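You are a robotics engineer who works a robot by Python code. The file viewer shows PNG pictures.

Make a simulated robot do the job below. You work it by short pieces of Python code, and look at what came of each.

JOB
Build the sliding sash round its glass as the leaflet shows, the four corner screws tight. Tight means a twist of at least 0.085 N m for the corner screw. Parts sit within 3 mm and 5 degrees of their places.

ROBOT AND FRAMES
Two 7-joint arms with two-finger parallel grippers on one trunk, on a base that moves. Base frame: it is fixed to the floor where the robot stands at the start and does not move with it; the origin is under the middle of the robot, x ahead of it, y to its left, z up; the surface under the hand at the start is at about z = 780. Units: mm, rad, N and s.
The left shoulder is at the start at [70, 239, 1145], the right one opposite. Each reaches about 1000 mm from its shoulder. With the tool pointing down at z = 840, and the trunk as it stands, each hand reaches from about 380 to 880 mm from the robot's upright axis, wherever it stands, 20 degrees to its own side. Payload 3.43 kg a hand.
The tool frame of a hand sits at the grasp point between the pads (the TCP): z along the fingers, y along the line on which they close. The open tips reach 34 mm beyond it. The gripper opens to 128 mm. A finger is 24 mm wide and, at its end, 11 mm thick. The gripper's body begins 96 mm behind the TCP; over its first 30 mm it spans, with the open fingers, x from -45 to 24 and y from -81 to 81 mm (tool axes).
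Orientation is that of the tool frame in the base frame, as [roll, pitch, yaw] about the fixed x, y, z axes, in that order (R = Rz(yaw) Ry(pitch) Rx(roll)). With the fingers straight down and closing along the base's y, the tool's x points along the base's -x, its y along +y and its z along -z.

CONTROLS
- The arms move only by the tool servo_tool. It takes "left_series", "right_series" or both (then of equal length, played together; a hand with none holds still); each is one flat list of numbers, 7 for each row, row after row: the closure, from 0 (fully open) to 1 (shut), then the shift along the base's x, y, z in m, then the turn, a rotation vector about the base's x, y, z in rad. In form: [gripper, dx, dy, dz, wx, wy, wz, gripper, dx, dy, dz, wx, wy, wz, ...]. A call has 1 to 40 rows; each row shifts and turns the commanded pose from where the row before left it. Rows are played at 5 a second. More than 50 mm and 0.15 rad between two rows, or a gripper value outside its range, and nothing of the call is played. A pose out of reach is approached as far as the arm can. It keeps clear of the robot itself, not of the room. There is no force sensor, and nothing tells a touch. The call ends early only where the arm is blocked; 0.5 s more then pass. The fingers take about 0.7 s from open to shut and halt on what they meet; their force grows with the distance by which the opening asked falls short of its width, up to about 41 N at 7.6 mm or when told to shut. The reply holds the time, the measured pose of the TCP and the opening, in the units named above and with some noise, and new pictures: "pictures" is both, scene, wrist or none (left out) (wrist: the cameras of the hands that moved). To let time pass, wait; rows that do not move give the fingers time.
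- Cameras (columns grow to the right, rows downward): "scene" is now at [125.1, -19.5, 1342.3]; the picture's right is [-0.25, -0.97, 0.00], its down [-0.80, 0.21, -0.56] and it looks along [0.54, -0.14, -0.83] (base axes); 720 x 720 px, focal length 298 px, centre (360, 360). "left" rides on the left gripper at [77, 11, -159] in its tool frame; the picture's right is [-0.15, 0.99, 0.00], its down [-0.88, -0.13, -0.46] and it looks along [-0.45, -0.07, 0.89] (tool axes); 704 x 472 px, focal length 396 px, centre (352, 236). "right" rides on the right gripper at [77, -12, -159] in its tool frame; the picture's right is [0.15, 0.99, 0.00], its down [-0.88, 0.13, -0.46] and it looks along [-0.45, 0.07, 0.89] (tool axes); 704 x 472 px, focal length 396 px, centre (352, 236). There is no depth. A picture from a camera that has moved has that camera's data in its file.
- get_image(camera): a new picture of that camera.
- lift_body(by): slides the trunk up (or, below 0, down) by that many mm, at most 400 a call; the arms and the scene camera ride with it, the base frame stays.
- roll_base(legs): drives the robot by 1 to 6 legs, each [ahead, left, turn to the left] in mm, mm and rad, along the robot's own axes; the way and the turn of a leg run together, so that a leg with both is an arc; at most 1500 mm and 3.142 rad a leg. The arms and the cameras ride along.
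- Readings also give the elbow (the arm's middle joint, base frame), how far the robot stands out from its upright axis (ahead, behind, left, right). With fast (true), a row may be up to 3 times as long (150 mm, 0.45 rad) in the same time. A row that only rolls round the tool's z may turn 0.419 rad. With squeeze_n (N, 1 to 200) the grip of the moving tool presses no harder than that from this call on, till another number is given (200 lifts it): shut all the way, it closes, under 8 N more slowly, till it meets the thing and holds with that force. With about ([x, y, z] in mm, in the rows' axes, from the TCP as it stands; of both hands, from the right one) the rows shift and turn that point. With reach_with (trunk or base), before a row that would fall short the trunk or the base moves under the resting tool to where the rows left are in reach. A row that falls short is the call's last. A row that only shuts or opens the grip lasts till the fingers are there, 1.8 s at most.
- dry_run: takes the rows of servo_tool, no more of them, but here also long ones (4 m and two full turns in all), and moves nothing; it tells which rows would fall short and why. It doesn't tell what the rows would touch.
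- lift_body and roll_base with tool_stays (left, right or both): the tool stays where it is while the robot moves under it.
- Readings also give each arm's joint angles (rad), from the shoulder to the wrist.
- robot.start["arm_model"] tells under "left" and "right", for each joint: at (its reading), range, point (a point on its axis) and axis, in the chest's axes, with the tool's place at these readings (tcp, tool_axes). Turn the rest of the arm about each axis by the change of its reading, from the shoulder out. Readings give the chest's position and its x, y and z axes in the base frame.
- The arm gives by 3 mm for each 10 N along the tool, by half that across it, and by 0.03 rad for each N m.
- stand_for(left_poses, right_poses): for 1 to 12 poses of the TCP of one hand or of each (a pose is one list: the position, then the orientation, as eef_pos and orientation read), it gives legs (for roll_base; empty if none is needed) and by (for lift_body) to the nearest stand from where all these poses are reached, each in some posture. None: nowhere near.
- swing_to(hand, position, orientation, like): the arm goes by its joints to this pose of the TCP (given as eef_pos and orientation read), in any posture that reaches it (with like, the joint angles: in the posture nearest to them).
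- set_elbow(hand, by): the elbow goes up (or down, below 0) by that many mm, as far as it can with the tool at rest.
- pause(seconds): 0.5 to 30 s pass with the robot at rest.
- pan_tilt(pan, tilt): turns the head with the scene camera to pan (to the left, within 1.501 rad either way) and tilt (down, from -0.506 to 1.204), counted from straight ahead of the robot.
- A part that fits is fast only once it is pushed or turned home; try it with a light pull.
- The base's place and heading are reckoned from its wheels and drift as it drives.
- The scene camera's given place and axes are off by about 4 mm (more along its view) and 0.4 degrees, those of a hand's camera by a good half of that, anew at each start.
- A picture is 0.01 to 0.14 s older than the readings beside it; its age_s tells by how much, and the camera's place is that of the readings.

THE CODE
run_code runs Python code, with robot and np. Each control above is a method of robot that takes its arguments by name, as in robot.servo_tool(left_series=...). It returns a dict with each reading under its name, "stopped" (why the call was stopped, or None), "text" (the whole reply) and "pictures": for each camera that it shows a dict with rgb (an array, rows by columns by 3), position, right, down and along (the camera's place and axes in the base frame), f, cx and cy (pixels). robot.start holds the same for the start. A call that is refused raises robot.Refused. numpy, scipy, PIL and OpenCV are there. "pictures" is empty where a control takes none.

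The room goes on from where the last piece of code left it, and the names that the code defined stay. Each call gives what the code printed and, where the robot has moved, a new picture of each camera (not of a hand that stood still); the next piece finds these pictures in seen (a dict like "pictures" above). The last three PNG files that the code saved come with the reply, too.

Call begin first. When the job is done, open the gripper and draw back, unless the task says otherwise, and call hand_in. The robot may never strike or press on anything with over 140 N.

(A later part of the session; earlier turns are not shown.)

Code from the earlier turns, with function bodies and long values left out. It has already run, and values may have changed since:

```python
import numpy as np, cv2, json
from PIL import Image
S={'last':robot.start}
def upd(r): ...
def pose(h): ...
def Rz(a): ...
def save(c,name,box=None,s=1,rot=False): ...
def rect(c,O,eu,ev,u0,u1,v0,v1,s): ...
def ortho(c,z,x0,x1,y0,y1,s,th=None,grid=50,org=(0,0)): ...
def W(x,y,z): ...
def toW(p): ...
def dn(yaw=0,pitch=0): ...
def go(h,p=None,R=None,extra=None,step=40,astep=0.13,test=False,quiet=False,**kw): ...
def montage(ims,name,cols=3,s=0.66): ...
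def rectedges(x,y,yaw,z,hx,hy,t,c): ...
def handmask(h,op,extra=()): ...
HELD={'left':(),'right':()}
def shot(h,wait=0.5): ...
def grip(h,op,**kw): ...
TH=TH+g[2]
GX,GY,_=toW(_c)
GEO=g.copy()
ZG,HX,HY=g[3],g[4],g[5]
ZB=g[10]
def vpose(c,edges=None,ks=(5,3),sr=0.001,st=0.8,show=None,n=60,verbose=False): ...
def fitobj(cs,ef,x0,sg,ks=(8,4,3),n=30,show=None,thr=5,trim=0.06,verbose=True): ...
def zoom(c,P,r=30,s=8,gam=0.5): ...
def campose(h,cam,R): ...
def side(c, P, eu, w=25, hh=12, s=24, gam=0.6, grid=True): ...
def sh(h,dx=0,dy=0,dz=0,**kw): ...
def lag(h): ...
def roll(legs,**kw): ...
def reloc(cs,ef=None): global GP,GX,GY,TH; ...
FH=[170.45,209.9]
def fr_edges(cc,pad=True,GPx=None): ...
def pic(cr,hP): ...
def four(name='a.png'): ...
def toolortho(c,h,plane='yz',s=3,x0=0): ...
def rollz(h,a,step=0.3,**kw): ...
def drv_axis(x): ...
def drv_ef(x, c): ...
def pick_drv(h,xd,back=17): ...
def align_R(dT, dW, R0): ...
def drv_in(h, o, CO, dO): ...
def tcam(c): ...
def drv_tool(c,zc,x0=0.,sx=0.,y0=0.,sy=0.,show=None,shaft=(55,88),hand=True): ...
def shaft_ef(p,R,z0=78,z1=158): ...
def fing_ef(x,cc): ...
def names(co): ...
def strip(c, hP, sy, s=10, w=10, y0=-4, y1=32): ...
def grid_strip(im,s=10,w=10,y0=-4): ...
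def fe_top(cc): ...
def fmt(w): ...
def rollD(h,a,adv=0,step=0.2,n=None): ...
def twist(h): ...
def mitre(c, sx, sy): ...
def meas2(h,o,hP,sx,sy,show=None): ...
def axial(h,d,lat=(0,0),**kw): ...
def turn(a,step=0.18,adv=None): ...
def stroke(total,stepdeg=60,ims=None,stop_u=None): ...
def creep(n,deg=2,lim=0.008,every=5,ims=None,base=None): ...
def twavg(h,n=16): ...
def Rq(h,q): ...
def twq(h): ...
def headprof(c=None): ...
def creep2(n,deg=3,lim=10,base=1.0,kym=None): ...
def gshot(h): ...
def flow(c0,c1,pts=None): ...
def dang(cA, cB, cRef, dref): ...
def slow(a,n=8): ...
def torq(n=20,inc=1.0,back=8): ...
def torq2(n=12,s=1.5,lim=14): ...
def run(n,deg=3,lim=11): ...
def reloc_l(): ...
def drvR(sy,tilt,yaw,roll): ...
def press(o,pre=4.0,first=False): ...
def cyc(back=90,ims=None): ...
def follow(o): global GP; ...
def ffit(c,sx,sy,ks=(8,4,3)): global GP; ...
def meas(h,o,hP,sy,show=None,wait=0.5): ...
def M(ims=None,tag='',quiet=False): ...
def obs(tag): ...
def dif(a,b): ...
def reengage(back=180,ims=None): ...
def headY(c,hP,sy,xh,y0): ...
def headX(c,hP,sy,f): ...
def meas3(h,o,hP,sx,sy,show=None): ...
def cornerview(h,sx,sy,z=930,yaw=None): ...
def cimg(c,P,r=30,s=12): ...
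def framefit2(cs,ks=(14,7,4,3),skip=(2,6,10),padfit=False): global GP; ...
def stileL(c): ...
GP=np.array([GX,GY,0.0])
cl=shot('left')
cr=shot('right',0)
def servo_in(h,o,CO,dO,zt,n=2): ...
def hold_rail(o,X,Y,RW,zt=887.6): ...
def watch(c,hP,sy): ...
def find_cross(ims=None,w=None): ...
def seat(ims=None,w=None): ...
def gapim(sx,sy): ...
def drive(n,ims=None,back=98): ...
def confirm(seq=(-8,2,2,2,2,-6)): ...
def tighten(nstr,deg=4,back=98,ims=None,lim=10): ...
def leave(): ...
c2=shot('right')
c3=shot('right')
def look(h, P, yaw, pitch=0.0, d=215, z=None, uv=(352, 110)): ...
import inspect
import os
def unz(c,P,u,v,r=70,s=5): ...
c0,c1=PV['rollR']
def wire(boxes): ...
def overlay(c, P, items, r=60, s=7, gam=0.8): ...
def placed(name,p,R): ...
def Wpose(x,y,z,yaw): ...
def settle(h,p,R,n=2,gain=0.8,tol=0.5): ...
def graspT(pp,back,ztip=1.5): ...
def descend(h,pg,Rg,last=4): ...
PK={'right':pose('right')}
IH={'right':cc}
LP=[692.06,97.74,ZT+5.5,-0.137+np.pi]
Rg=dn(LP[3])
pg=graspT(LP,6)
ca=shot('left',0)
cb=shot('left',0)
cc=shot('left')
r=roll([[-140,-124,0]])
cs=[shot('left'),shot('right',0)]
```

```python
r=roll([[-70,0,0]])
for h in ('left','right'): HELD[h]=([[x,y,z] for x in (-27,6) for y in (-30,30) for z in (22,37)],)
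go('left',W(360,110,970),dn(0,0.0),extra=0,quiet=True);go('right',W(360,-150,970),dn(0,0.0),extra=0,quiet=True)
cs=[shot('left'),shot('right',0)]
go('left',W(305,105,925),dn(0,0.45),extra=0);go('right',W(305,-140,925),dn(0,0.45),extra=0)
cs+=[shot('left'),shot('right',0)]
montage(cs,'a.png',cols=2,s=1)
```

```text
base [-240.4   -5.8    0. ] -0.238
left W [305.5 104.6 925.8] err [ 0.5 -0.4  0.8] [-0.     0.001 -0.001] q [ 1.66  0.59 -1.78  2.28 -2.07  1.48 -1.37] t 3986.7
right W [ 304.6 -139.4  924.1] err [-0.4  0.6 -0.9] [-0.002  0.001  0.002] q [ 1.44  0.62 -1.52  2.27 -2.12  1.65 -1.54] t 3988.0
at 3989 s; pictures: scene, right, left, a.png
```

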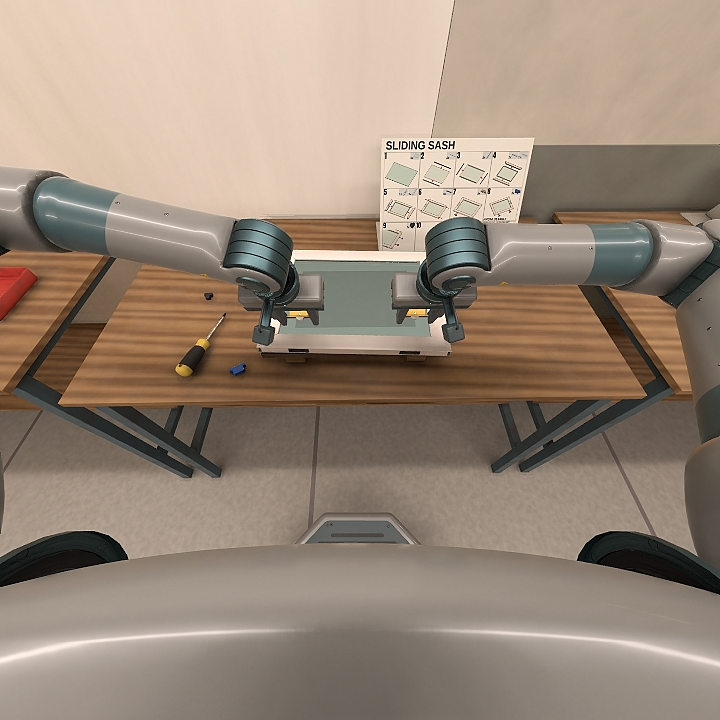

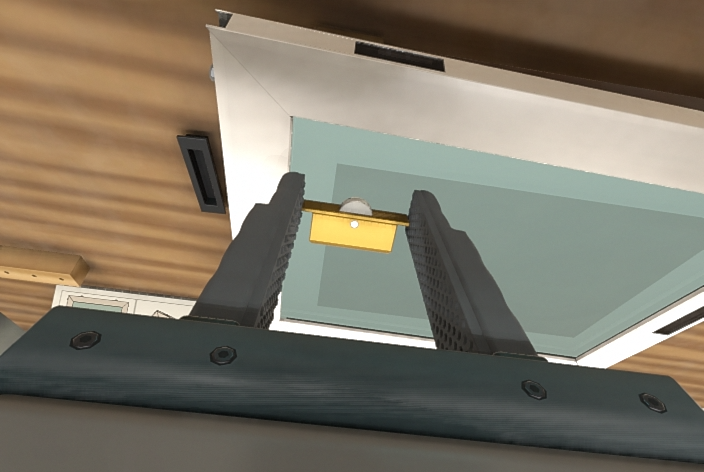

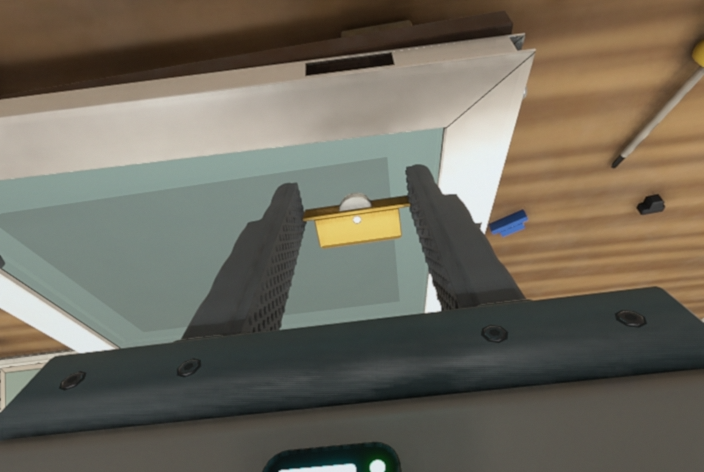

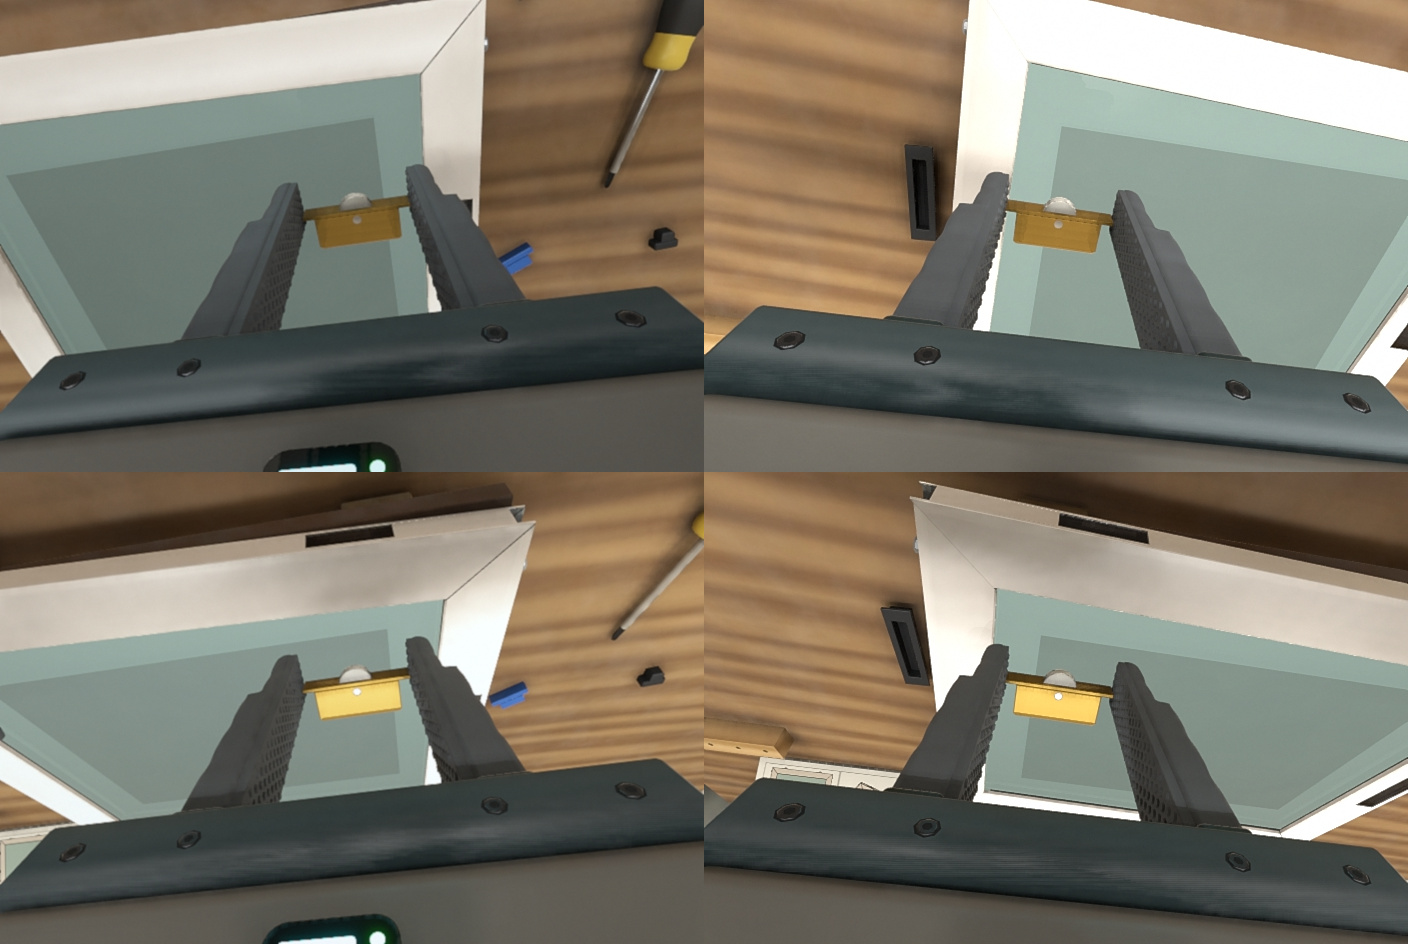

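```python
print(GX,GY,TH,GP)
def reloc2(cs,ks=(25,12,5,3)):
    global TH,GX,GY,GP
    def f(x,cc): return [e if not e[2] else None for e in rectedges(x[0],x[1],x[2],ZG-GEO[3]+GEO[7],GEO[8],GEO[9],0,cc)]
    x=fitobj(cs,f,[GX,GY,0],[10,10,.03],ks=ks,thr=4,n=40,show='b.png')
    return x
save(np.hstack([ortho(c,GEO[7],250,630,-260,240,1.4) for c in cs[:2]]),'a.png')
```

```text
439.7783484826405 -16.38040213066557 -0.22113332609625297 [443.3374 -19.2703  -0.039 ]
at 3989 s; pictures: a.png
```

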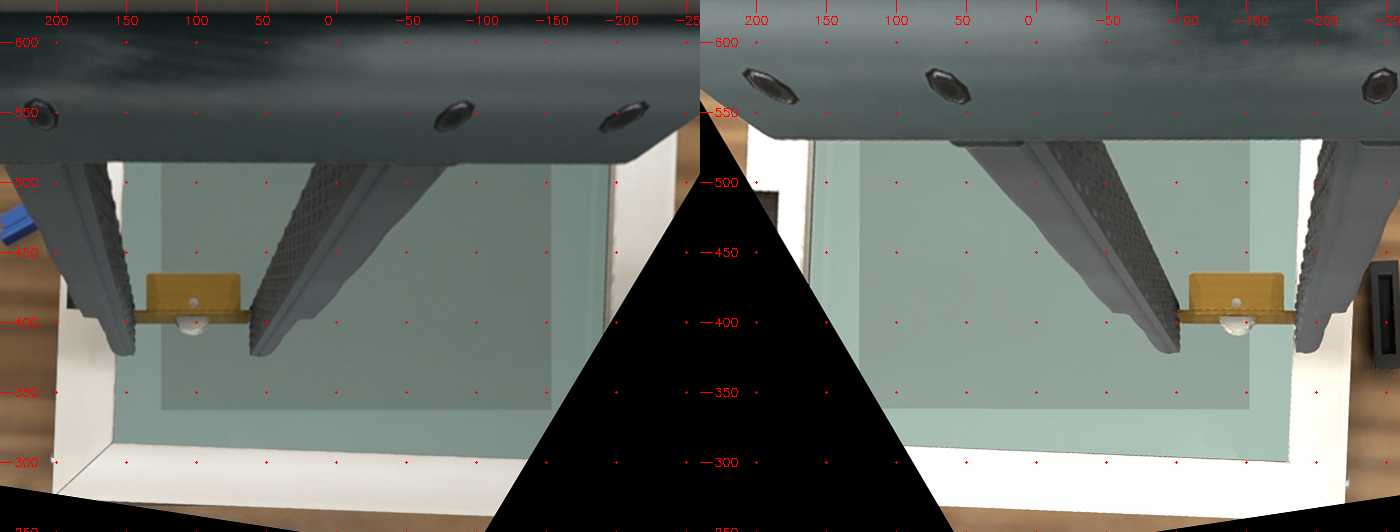

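```python
reloc(cs)
framefit2(cs,ks=(10,6,4,3),skip=())
def face(c,which,s0,w=35,hh=12,s=18,GPx=None):
    g=GP if GPx is None else GPx
    if which=='near': P=g[:2]+Rz(g[2])[:2,:2]@[-FH[0],s0];eu=Rz(g[2])@[0,-1,0]
    if which=='far': P=g[:2]+Rz(g[2])[:2,:2]@[FH[0],s0];eu=Rz(g[2])@[0,1,0]
    if which=='right': P=g[:2]+Rz(g[2])[:2,:2]@[s0,-FH[1]];eu=Rz(g[2])@[1,0,0]
    return side(c,(P[0],P[1],ZB+9),eu,w=w,hh=hh,s=s)
save(np.vstack([face(cs[2],'near',120),face(cs[3],'near',-120)]),'a.png')
```

```text
fit [433.7033 -14.2709   0.0007] +- [0.421 0.068 0.001] res 0.68 [(0, 0, 34), (0, 2, 20), (1, 2, 31), (2, 0, 38), (2, 1, 6), (2, 2, 20), (3, 0, 20), (3, 1, 14), (3, 2, 33)]
jig 433.69364348361273 -14.559994253407153 -0.22046681388355927
fit [436.7524 -16.3901  -0.0417] +- [0.039 0.128 0.   ] res 0.84 [(0, 0, 2), (0, 2, 11), (0, 3, 19), (0, 11, 26), (1, 0, 12), (1, 3, 14), (1, 11, 24), (2, 0, 6), (2, 2, 10), (2, 3, 20), (2, 7, 20), (2, 11, 24), (3, 0, 11), (3, 2, 4), (3, 3, 19), (3, 7, 15), (3, 11, 22)]
rel jig [ 3.0587 -1.8301 -0.0417]
at 3989 s; pictures: a.png
```

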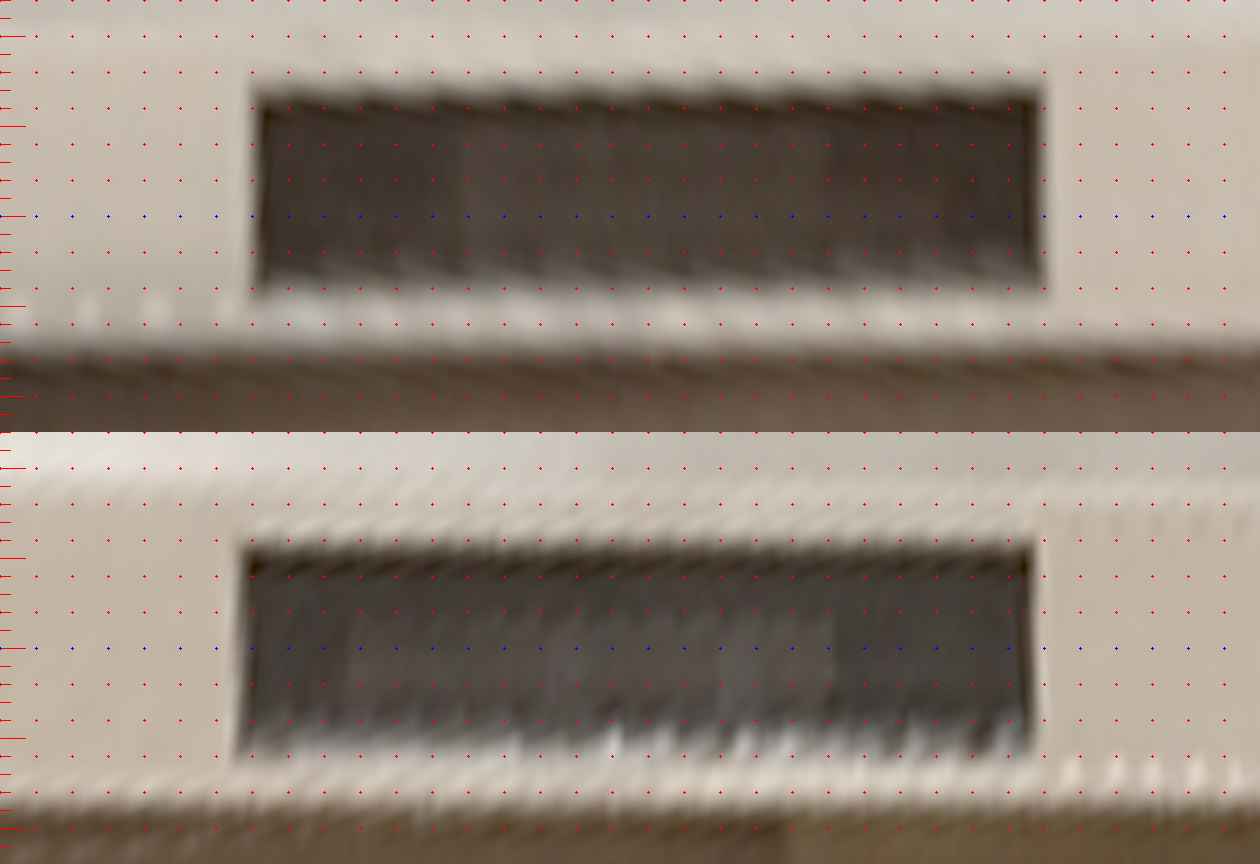

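```python
def inhand(c,zt,hv,u0,u1,uend,x0,show=None,R0=np.eye(3)):
    # part in tool frame: origin (x,y), u along -x_tool; top face at tool z = zt
    t=tcam(c)
    def ef(x,cc):
        def P(u,v): return R0@(np.array([x[0],x[1],zt])+Rz(x[2])@[-u,v,0])
        return [(P(u0,-x[3]),P(u1,-x[3])),(P(u0,x[3]),P(u1,x[3])),(P(uend,-hv+3),P(uend,hv-3))]
    return fitobj([t],ef,list(x0)+[hv],[3,3,.05,1],ks=(5,3),n=20,show=show)
XH={}
XH['left']=inhand(cs[2],25.3,21.8,1,15,17.2,[-6,0,0]);XH['right']=inhand(cs[3],25.3,21.8,1,15,17.2,[-6,0,0])
def facepose(which,s0,g=None):
    g=GP if g is None else g
    if which=='near': P=g[:2]+Rz(g[2])[:2,:2]@[-FH[0],s0];yaw=g[2]
    if which=='far': P=g[:2]+Rz(g[2])[:2,:2]@[FH[0],s0];yaw=g[2]+np.pi
    if which=='right': P=g[:2]+Rz(g[2])[:2,:2]@[s0,-FH[1]];yaw=g[2]+np.pi/2
    return np.array([P[0],P[1],ZB+9]),yaw
ZH={'left':31.0,'right':31.0}
def inspose(h,P,yaw,gap):
    # TCP pose that puts the part's shoulder 'gap' mm before the face point P
    x=XH[h];R=dn(yaw)@Rz(-x[2]);u=np.array([np.cos(yaw),np.sin(yaw),0])
    return W(*(P-gap*u))-R@np.array([x[0],x[1],ZH[h]]),R
P,yaw=facepose('near',-120);p,R=inspose('right',P,yaw,26);print(toW(p))
go('right',p+W(0,0,35),R,extra=0);go('right',p,R,step=12,extra=0);settle('right',p,R)
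pl,Rl=look('left',P-[10,0,0],-0.8,0.55,330,uv=(352,100));print(toW(pl))
go('left',pl,Rl,test=True)
```

```text
fit [-5.7081 -0.2055 -0.0039 21.6824] +- [0.095 0.087 0.008 0.059] res 0.03 [(0, 0, 20), (0, 1, 20), (0, 2, 20)]
fit [-4.3074  0.0524  0.0065 21.6566] +- [0.095 0.088 0.008 0.059] res 0.05 [(0, 0, 20), (0, 1, 20), (0, 2, 20)]
[ 231.1684 -128.0049  879.4592]
right W [ 229.5 -128.9  915.6] err [-1.6 -0.9  1.1] [ 0.002 -0.002  0.002] q [ 1.42  0.58 -1.44  2.18 -1.66  1.68 -1.54] t 3989.9
right W [ 229.6 -127.3  879.6] err [-1.6  0.7  0.1] [ 0.002 -0.002  0.   ] q [ 1.36  0.58 -1.48  2.17 -1.74  1.65 -1.55] t 3990.9
right W [ 231.4 -127.5  879.5] err [0.2 0.5 0. ] [-0.007 -0.001  0.001]
[ 207.1613  -87.0167 1004.1762]
ok extra 0
at 3993 s; pictures: scene, right
```

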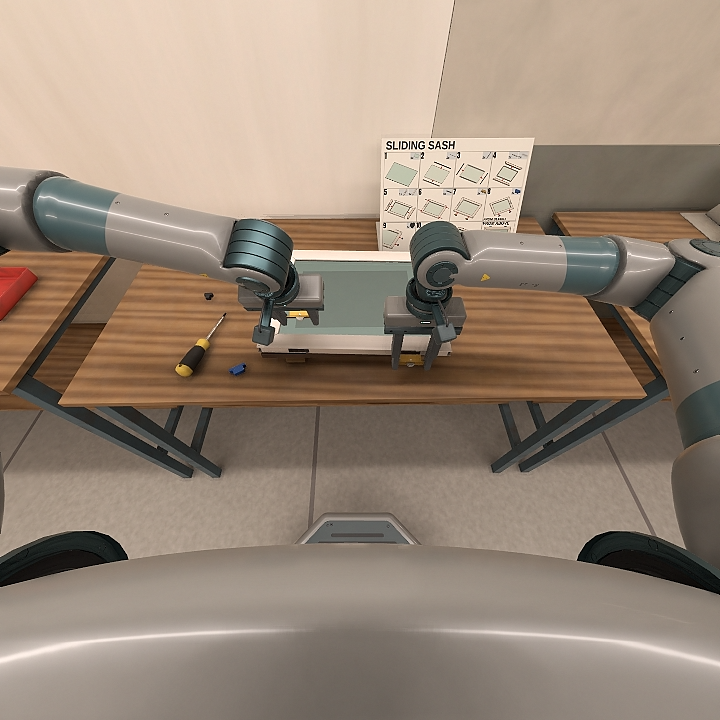

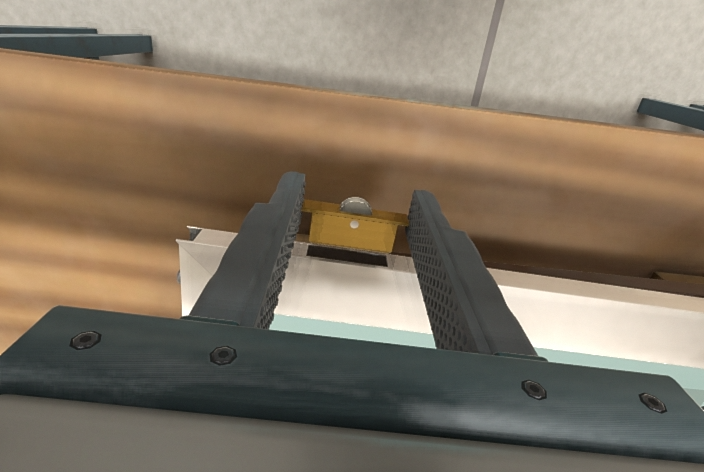

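```python
go('left',W(230,110,960),dn(-0.6,0.45),extra=0,quiet=True)
pl,Rl=campose('left',W(150,200,905),dn(-1.35,1.13));print(toW(pl))
go('left',pl+W(0,30,30),Rl,extra=0);go('left',pl,Rl,extra=0)
cl=shot('left');cr=shot('right',0)
save(np.hstack([zoom(cl,W(*P),r=45,s=8,gam=0.6),zoom(cr,W(*P),r=60,s=6,gam=0.6)]),'a.png')
```

```text
[178.3961  23.2602 904.165 ]
extra 0 left hand would fall short: row 2, 3, 4, 5, 6, 7, 8 (row 2: joint 4 at its end (1 is at the shoulder); short by 11.0 mm and 0.122 rad; another posture of the arm reaches the last pose; with reach_with the robot looks for a place from which the rows are in reach)
Traceback (most recent call last):
  File "code318", line 3, in <module>
    go('left',pl+W(0,30,30),Rl,extra=0);go('left',pl,Rl,extra=0)
    ~~^^^^^^^^^^^^^^^^^^^^^^^^^^^^^^^^^
  File "code15", line 34, in go
    raise RuntimeError('not in reach')
RuntimeError: not in reach
at 3994 s; pictures: scene, left
```

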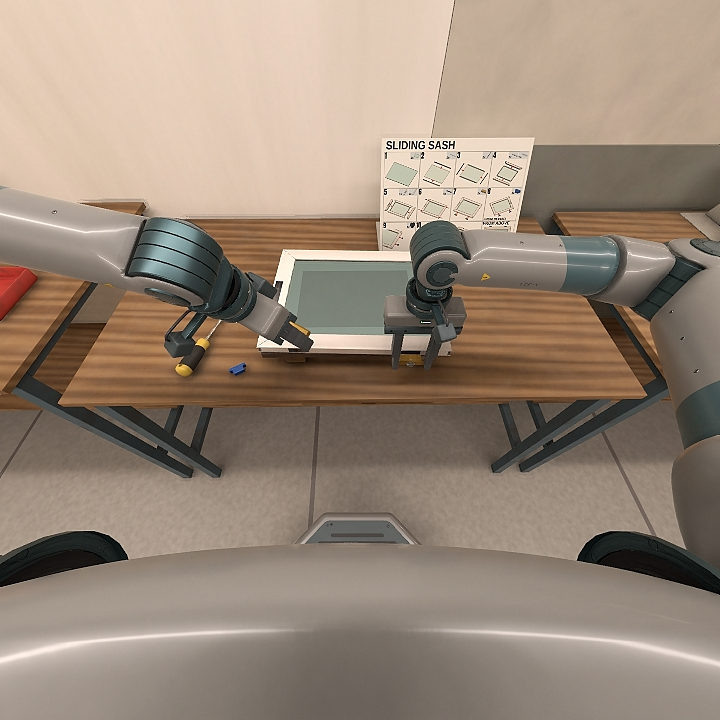

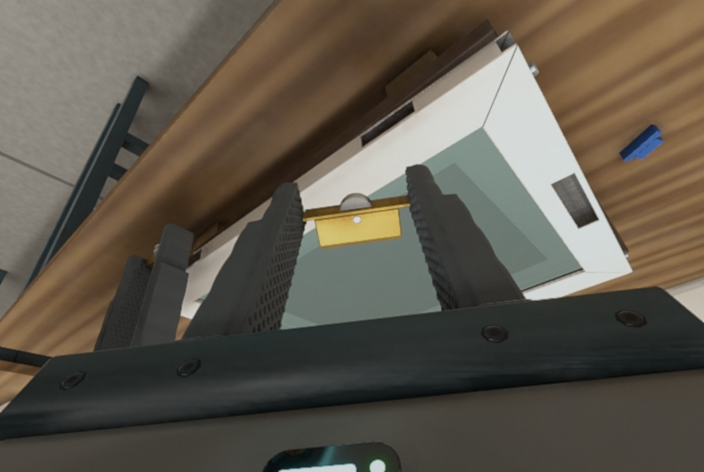

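```python
for cam,yaw,pit in [((185,215,915),-1.6,1.1),((200,230,925),-1.7,1.05),((215,240,940),-1.75,1.0)]:
    pl,Rl=campose('left',W(*cam),dn(yaw,pit));print(toW(pl))
    if go('left',pl,Rl,extra=0,test=True): break
else: raise RuntimeError
go('left',pl,Rl,extra=0)
cl=shot('left');cr=shot('right',0)
save(np.hstack([zoom(cl,W(*P),r=45,s=8,gam=0.6),zoom(cr,W(*P),r=60,s=6,gam=0.6)]),'a.png')
```

```text
[168.7903  36.8347 908.8062]
ok extra 0
left W [169.7  35.5 909.9] err [ 0.9 -1.4  1.1] [-0.001  0.004  0.001] q [ 1.78  0.82 -2.38  2.34 -2.07 -0.09 -3.04] t 3997.4
at 3998 s; pictures: scene, left, a.png
```

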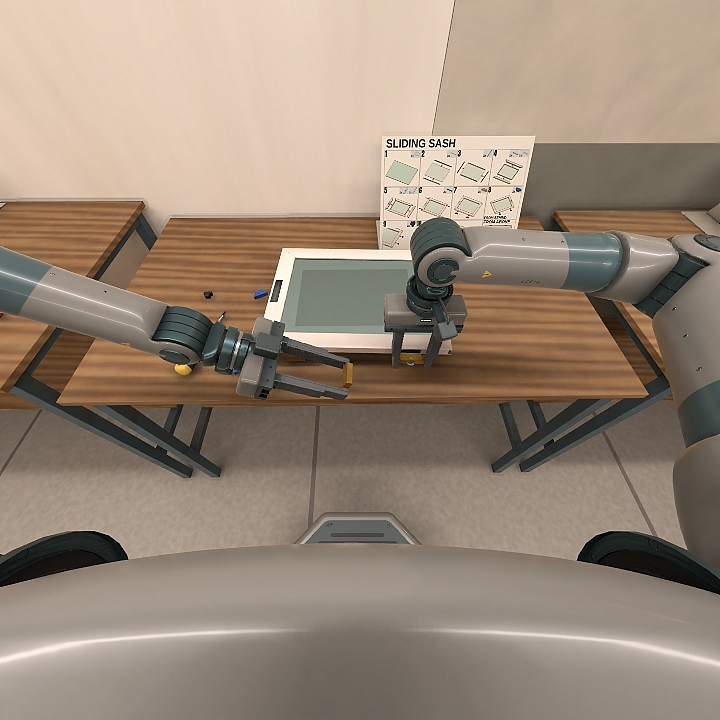

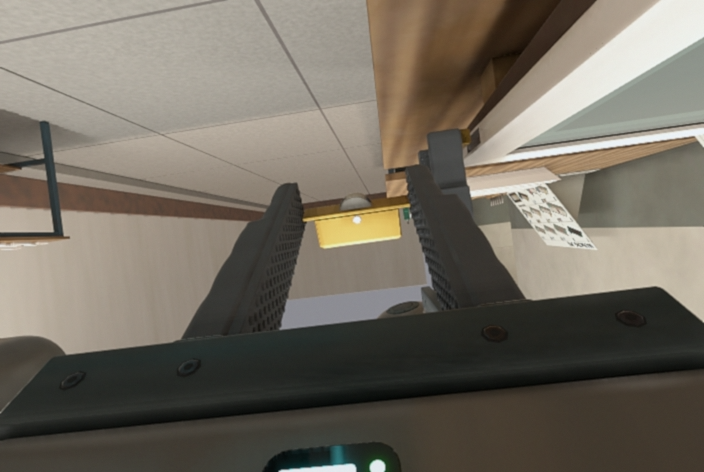

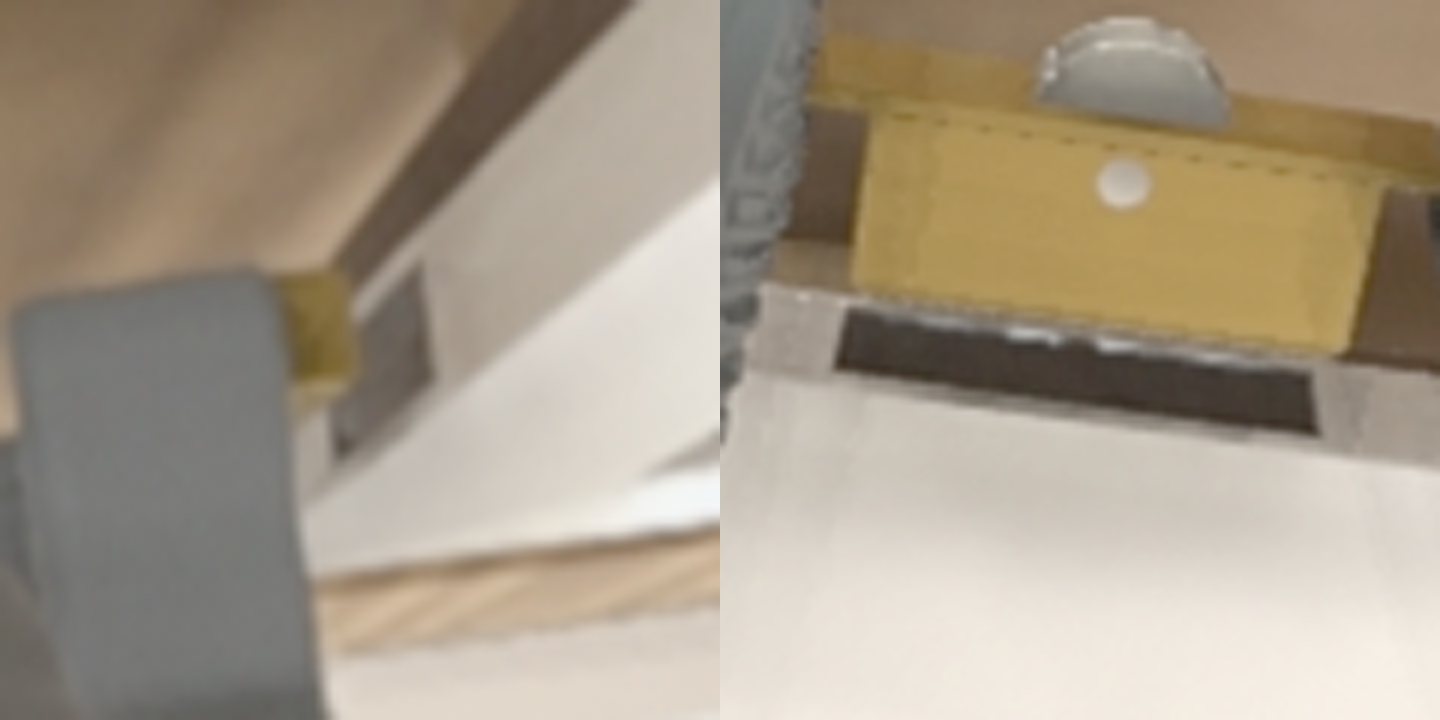

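```python
def topv(c,P,yaw,z,w=32,u0=-26,u1=10,s=18,gam=0.7):
    u=np.array([np.cos(yaw),np.sin(yaw),0]);v=np.array([np.sin(yaw),-np.cos(yaw),0])
    im=rect(c,W(P[0],P[1],z),W(*v),W(*u),-w,w,u0,u1,s);im=(255*(im/255.)**gam).astype(np.uint8)
    for a in range(-w,w,2):
        for b in range(u0,u1,2): cv2.circle(im,(int((a+w)*s),int((u1-b)*s)),1,(255,0,0) if (a and b) else (0,0,255),-1)
    return im
def chk(cr,cl,P,yaw,hv=22,hz=5.75,sd=1):
    u=np.array([np.cos(yaw),np.sin(yaw),0]);v=np.array([-np.sin(yaw),np.cos(yaw),0])
    a=topv(cr,P,yaw,P[2]+hz);b=side(cl,P+sd*hv*v-6*u,u,w=16,hh=12,s=27)
    save(np.hstack([a,b[:a.shape[0]]]),'a.png')
chk(cr,cl,P,yaw if False else GP[2])
```

```text
at 3998 s; pictures: none, as the robot has not moved
```

View a.png

```text
The path a.png is not an absolute path, it should start with `/`. Maybe you meant /a.png?
```

```python
print(P,GP,os.getcwd());chk(cr,cl,P,GP[2]);Image.open('a.png').save('b.png');print(Image.open('a.png').size)
```

```text
[ 261.4524 -129.1869  848.4592] [436.7524 -16.3901  -0.0417] /workdir/runs/start0
(2016, 648)
at 3998 s; pictures: none, as the robot has not moved
```

```python
def chk(cr,cl,P,yaw,hv=22,hz=5.75,sd=1,w=30):
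    u=np.array([np.cos(yaw),np.sin(yaw),0]);v=np.array([-np.sin(yaw),np.cos(yaw),0])
    a=topv(cr,P,yaw,P[2]+hz,w=w,u0=-26,u1=10,s=16);b=side(cl,P+sd*hv*v-4*u,u,w=12,hh=12,s=24)
    save(np.hstack([a,b[:a.shape[0]]]),'a.png')
chk(cr,cl,P,GP[2])
```

```text
at 3998 s; pictures: a.png
```

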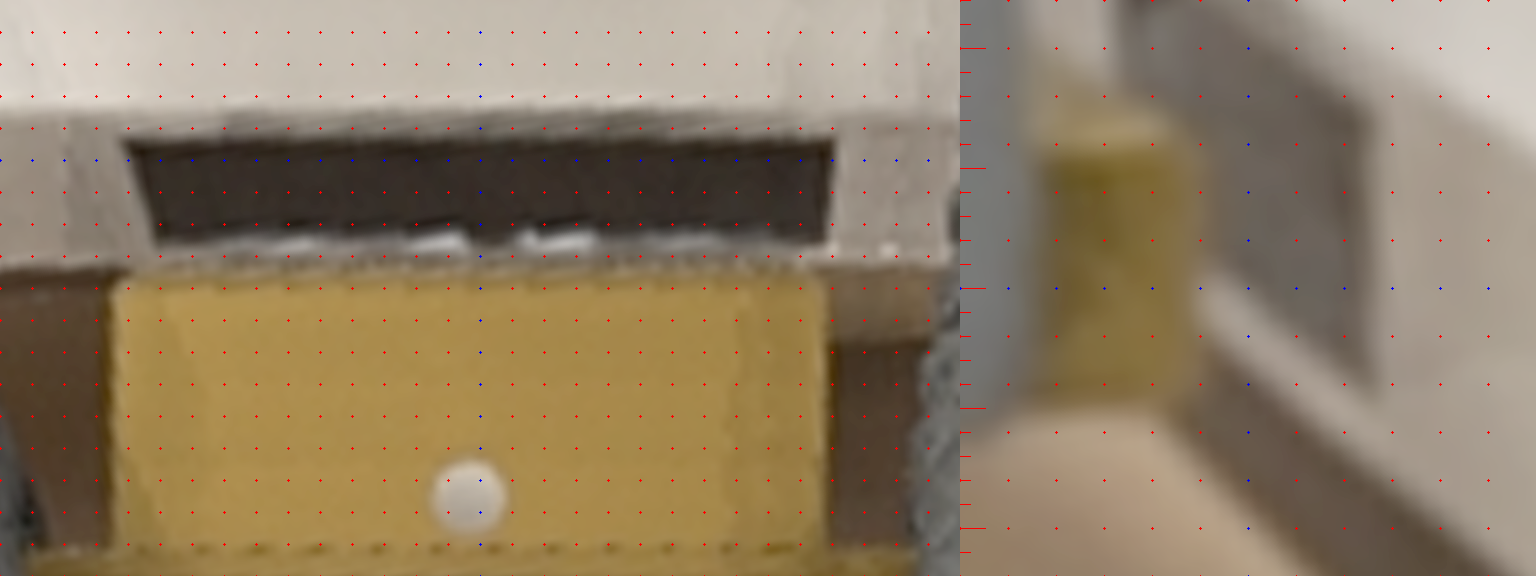

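```python
def adv(h,yaw,du,dv=0,dz=0,step=3):
    d=Rz(yaw)@[du,dv,dz];sh(h,*d,step=step,quiet=True)
yaw=GP[2]
adv('right',yaw,4.5,-0.5,1.0)
cl=shot('left');cr=shot('right',0);chk(cr,cl,P,yaw);print(toW(pose('right')[0]),lag('right'))
```

```text
[ 235.3402 -128.2386  881.4   ] [-1.2  0.9  1.9]
at 3999 s; pictures: scene, right, a.png
```

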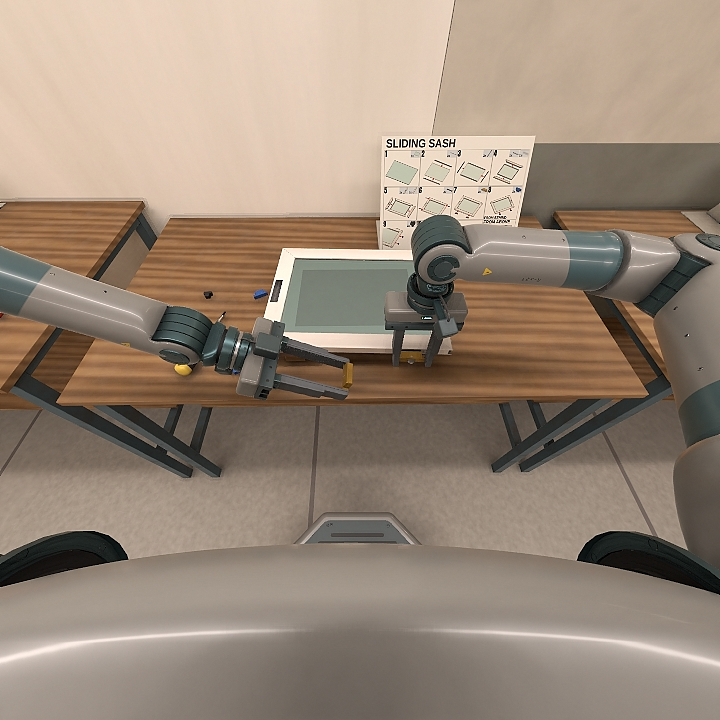

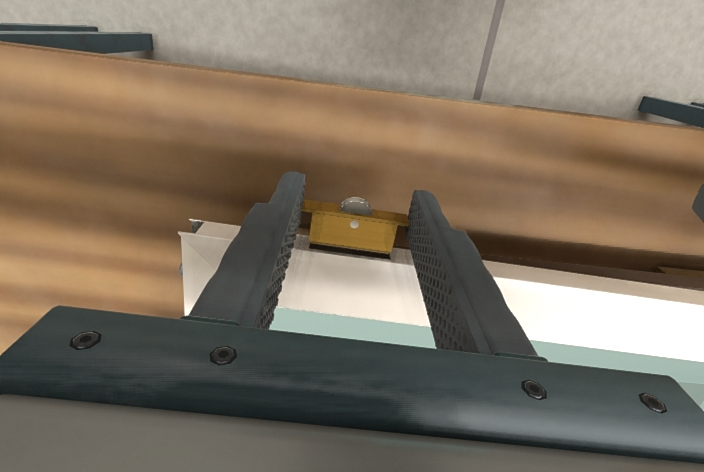

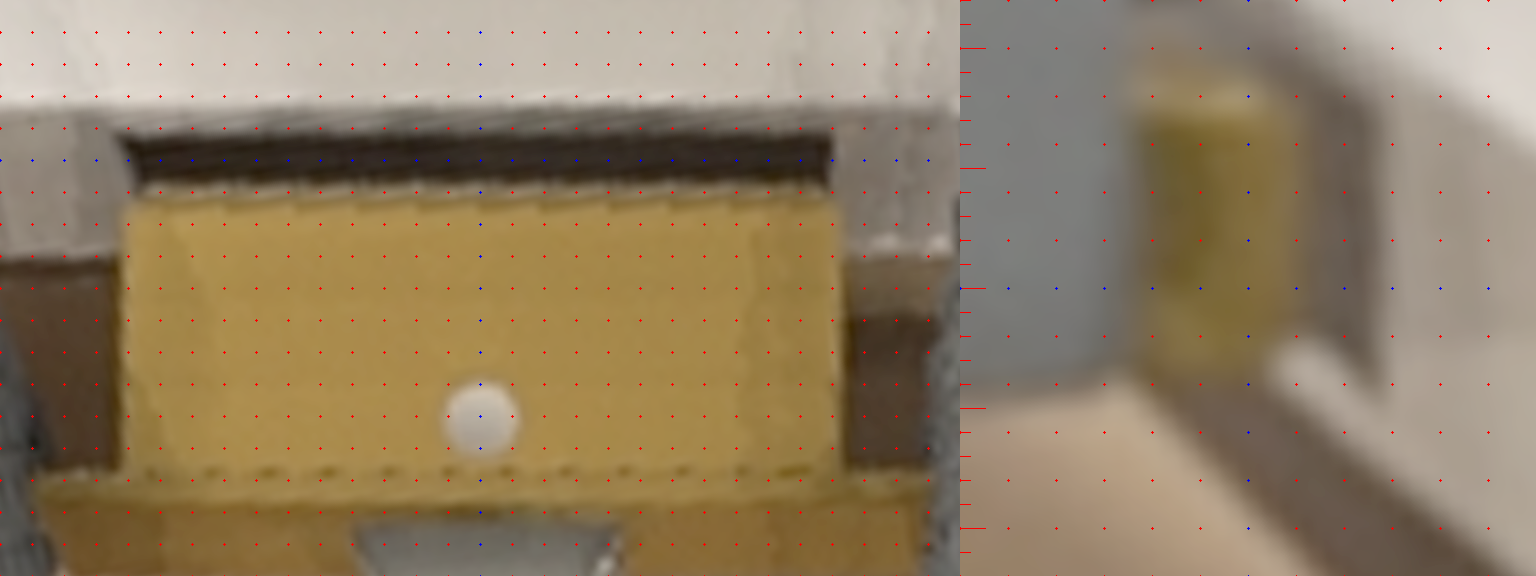

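```python
adv('right',yaw,7,0.3,-0.3,step=1.5)
cl=shot('left');cr=shot('right',0);chk(cr,cl,P,yaw);print(toW(pose('right')[0]),lag('right'))
```

```text
[ 242.2514 -129.3542  880.2   ] [-1.3 -0.2  1. ]
at 4001 s; pictures: scene, right, a.png
```

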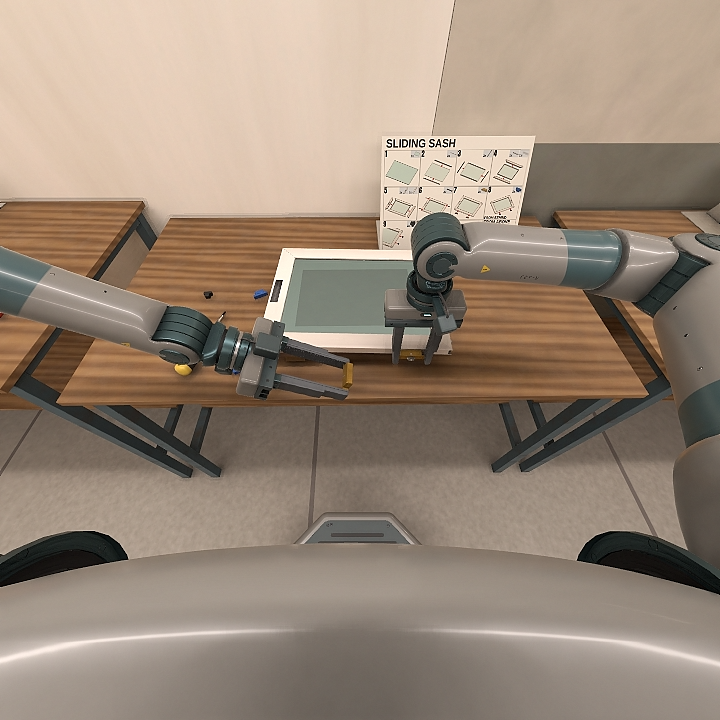

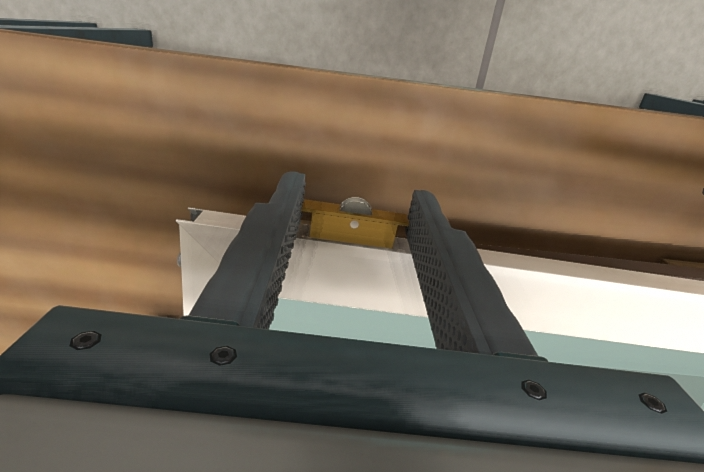

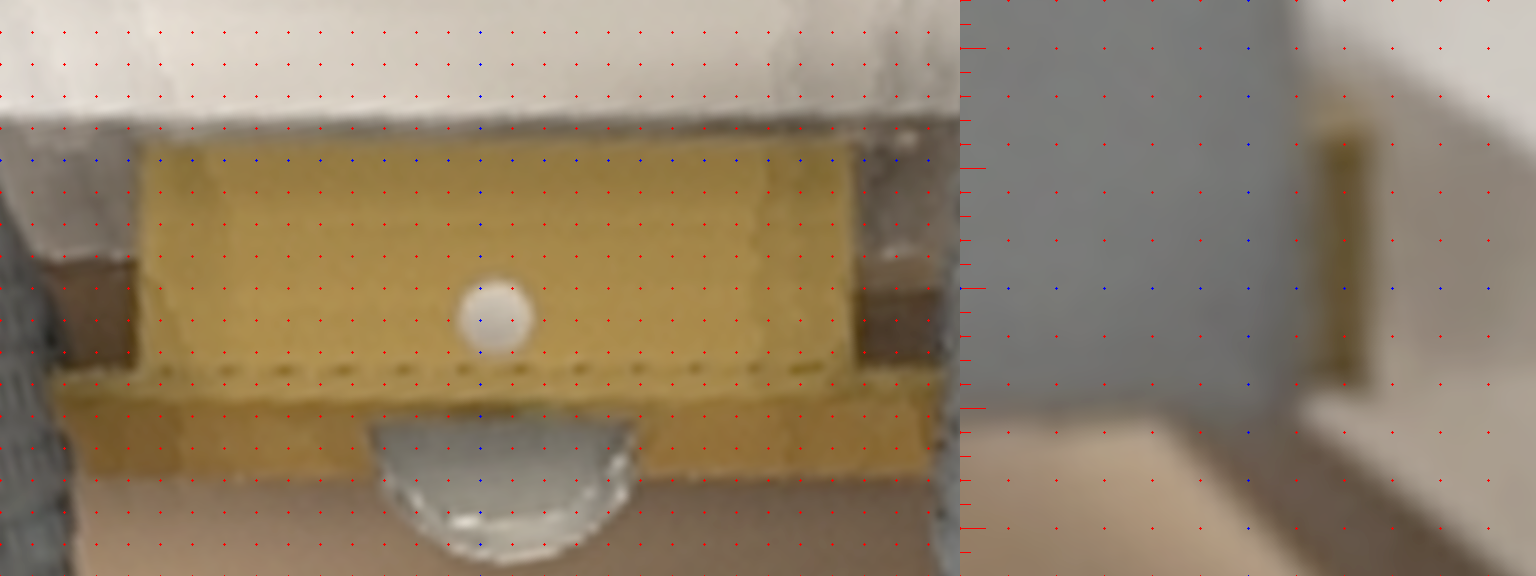

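```python
adv('right',yaw,6,0.3,0,step=1.5)
c1=shot('right',0.3)
grip('right',64,squeeze_n=200)
adv('right',yaw,-16,0,0,step=8);grip('right',27);c2=shot('right',0)
adv('right',yaw,12,0,0,step=2);c3=shot('right',0.3);cl=shot('left',0);print(toW(pose('right')[0]),lag('right'))
montage([topv(c,P,yaw,P[2]+5.75,w=36,u0=-30,u1=10,s=10) for c in (c1,c2,c3)],'a.png',cols=2,s=1)
```

```text
Traceback (most recent call last):
  File "code325", line 2, in <module>
    c1=shot('right',0.3)
  File "code32", line 45, in shot
    if wait: upd(robot.pause(seconds=wait))
                 ~~~~~~~~~~~^^^^^^^^^^^^^^
Refused: 0.3 is not a number from 0.5 to 30
at 4002 s; pictures: scene, right
```

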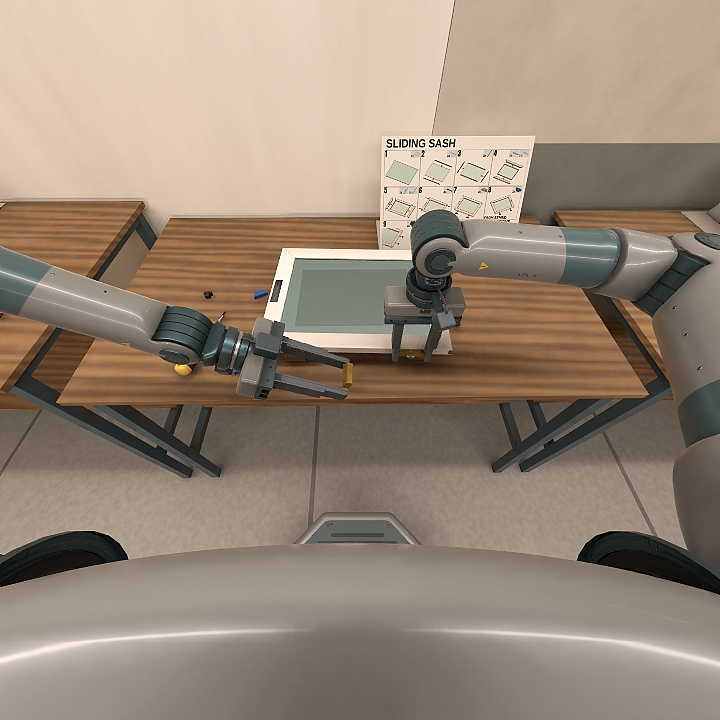

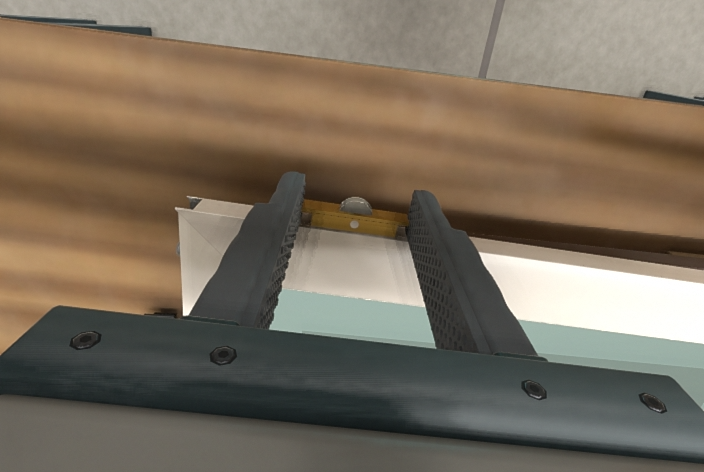

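```python
c1=shot('right',0)
grip('right',64,squeeze_n=200)
adv('right',yaw,-15,0,0,step=8);grip('right',28);c2=shot('right',0)
adv('right',yaw,11,0,0,step=2);c3=shot('right');cl=shot('left',0);print(toW(pose('right')[0]),lag('right'))
montage([topv(c,P,yaw,P[2]+5.75,w=36,u0=-30,u1=10,s=10) for c in (c1,c2,c3)],'a.png',cols=2,s=1)
```

```text
[ 246.3834 -129.043   879.3   ] [ 0.8 -0.1  0.1]
at 4006 s; pictures: scene, right, a.png
```

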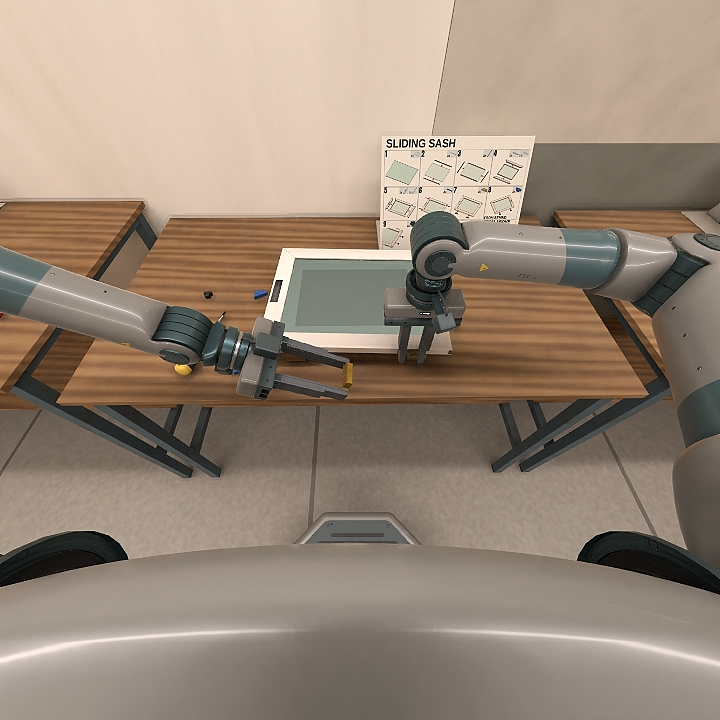

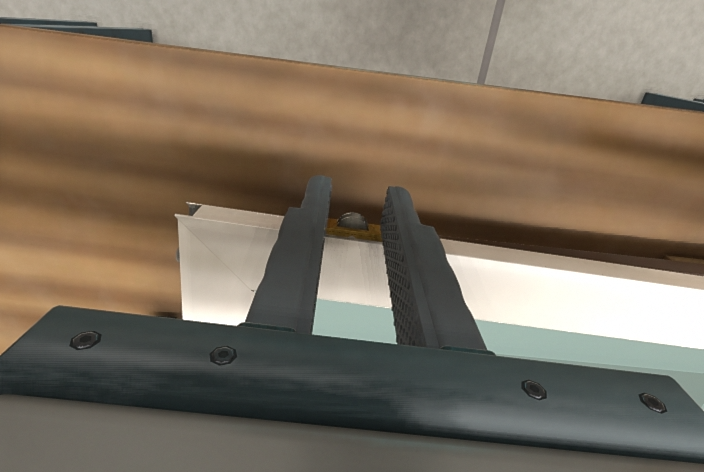

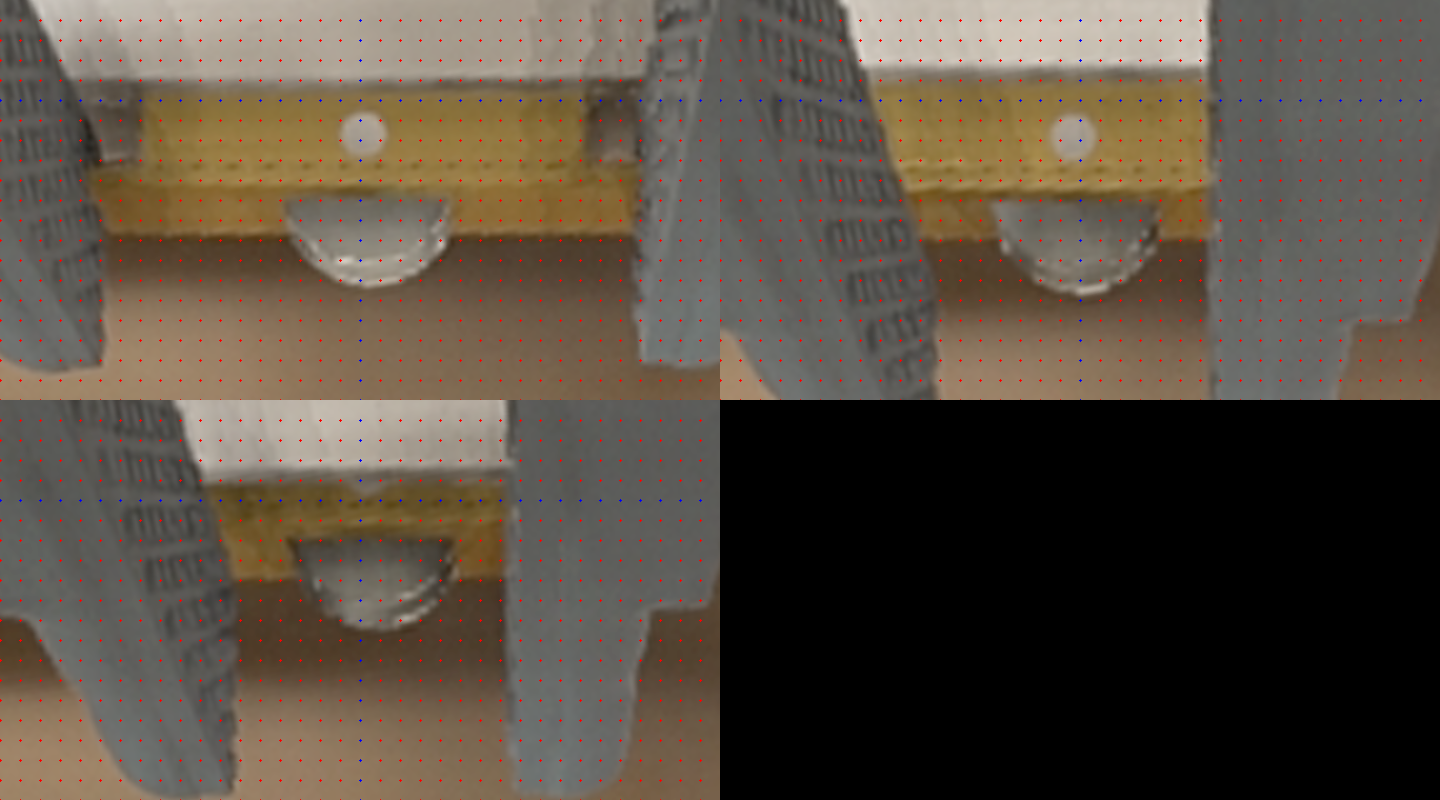

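```python
adv('right',yaw,3.5,0,0,step=1.2);c1=shot('right');print(toW(pose('right')[0]),lag('right'))
adv('right',yaw,-14,0,0,step=8);grip('right',70);c2=shot('right');cl=shot('left',0)
montage([topv(c,P,yaw,P[2]+5.75,w=36,u0=-20,u1=10,s=18) for c in (c1,c2)],'a.png',cols=1,s=1)
```

```text
[ 248.2374 -128.6275  879.4   ] [-0.8  0.5  0.2]
at 4010 s; pictures: scene, right, a.png
```

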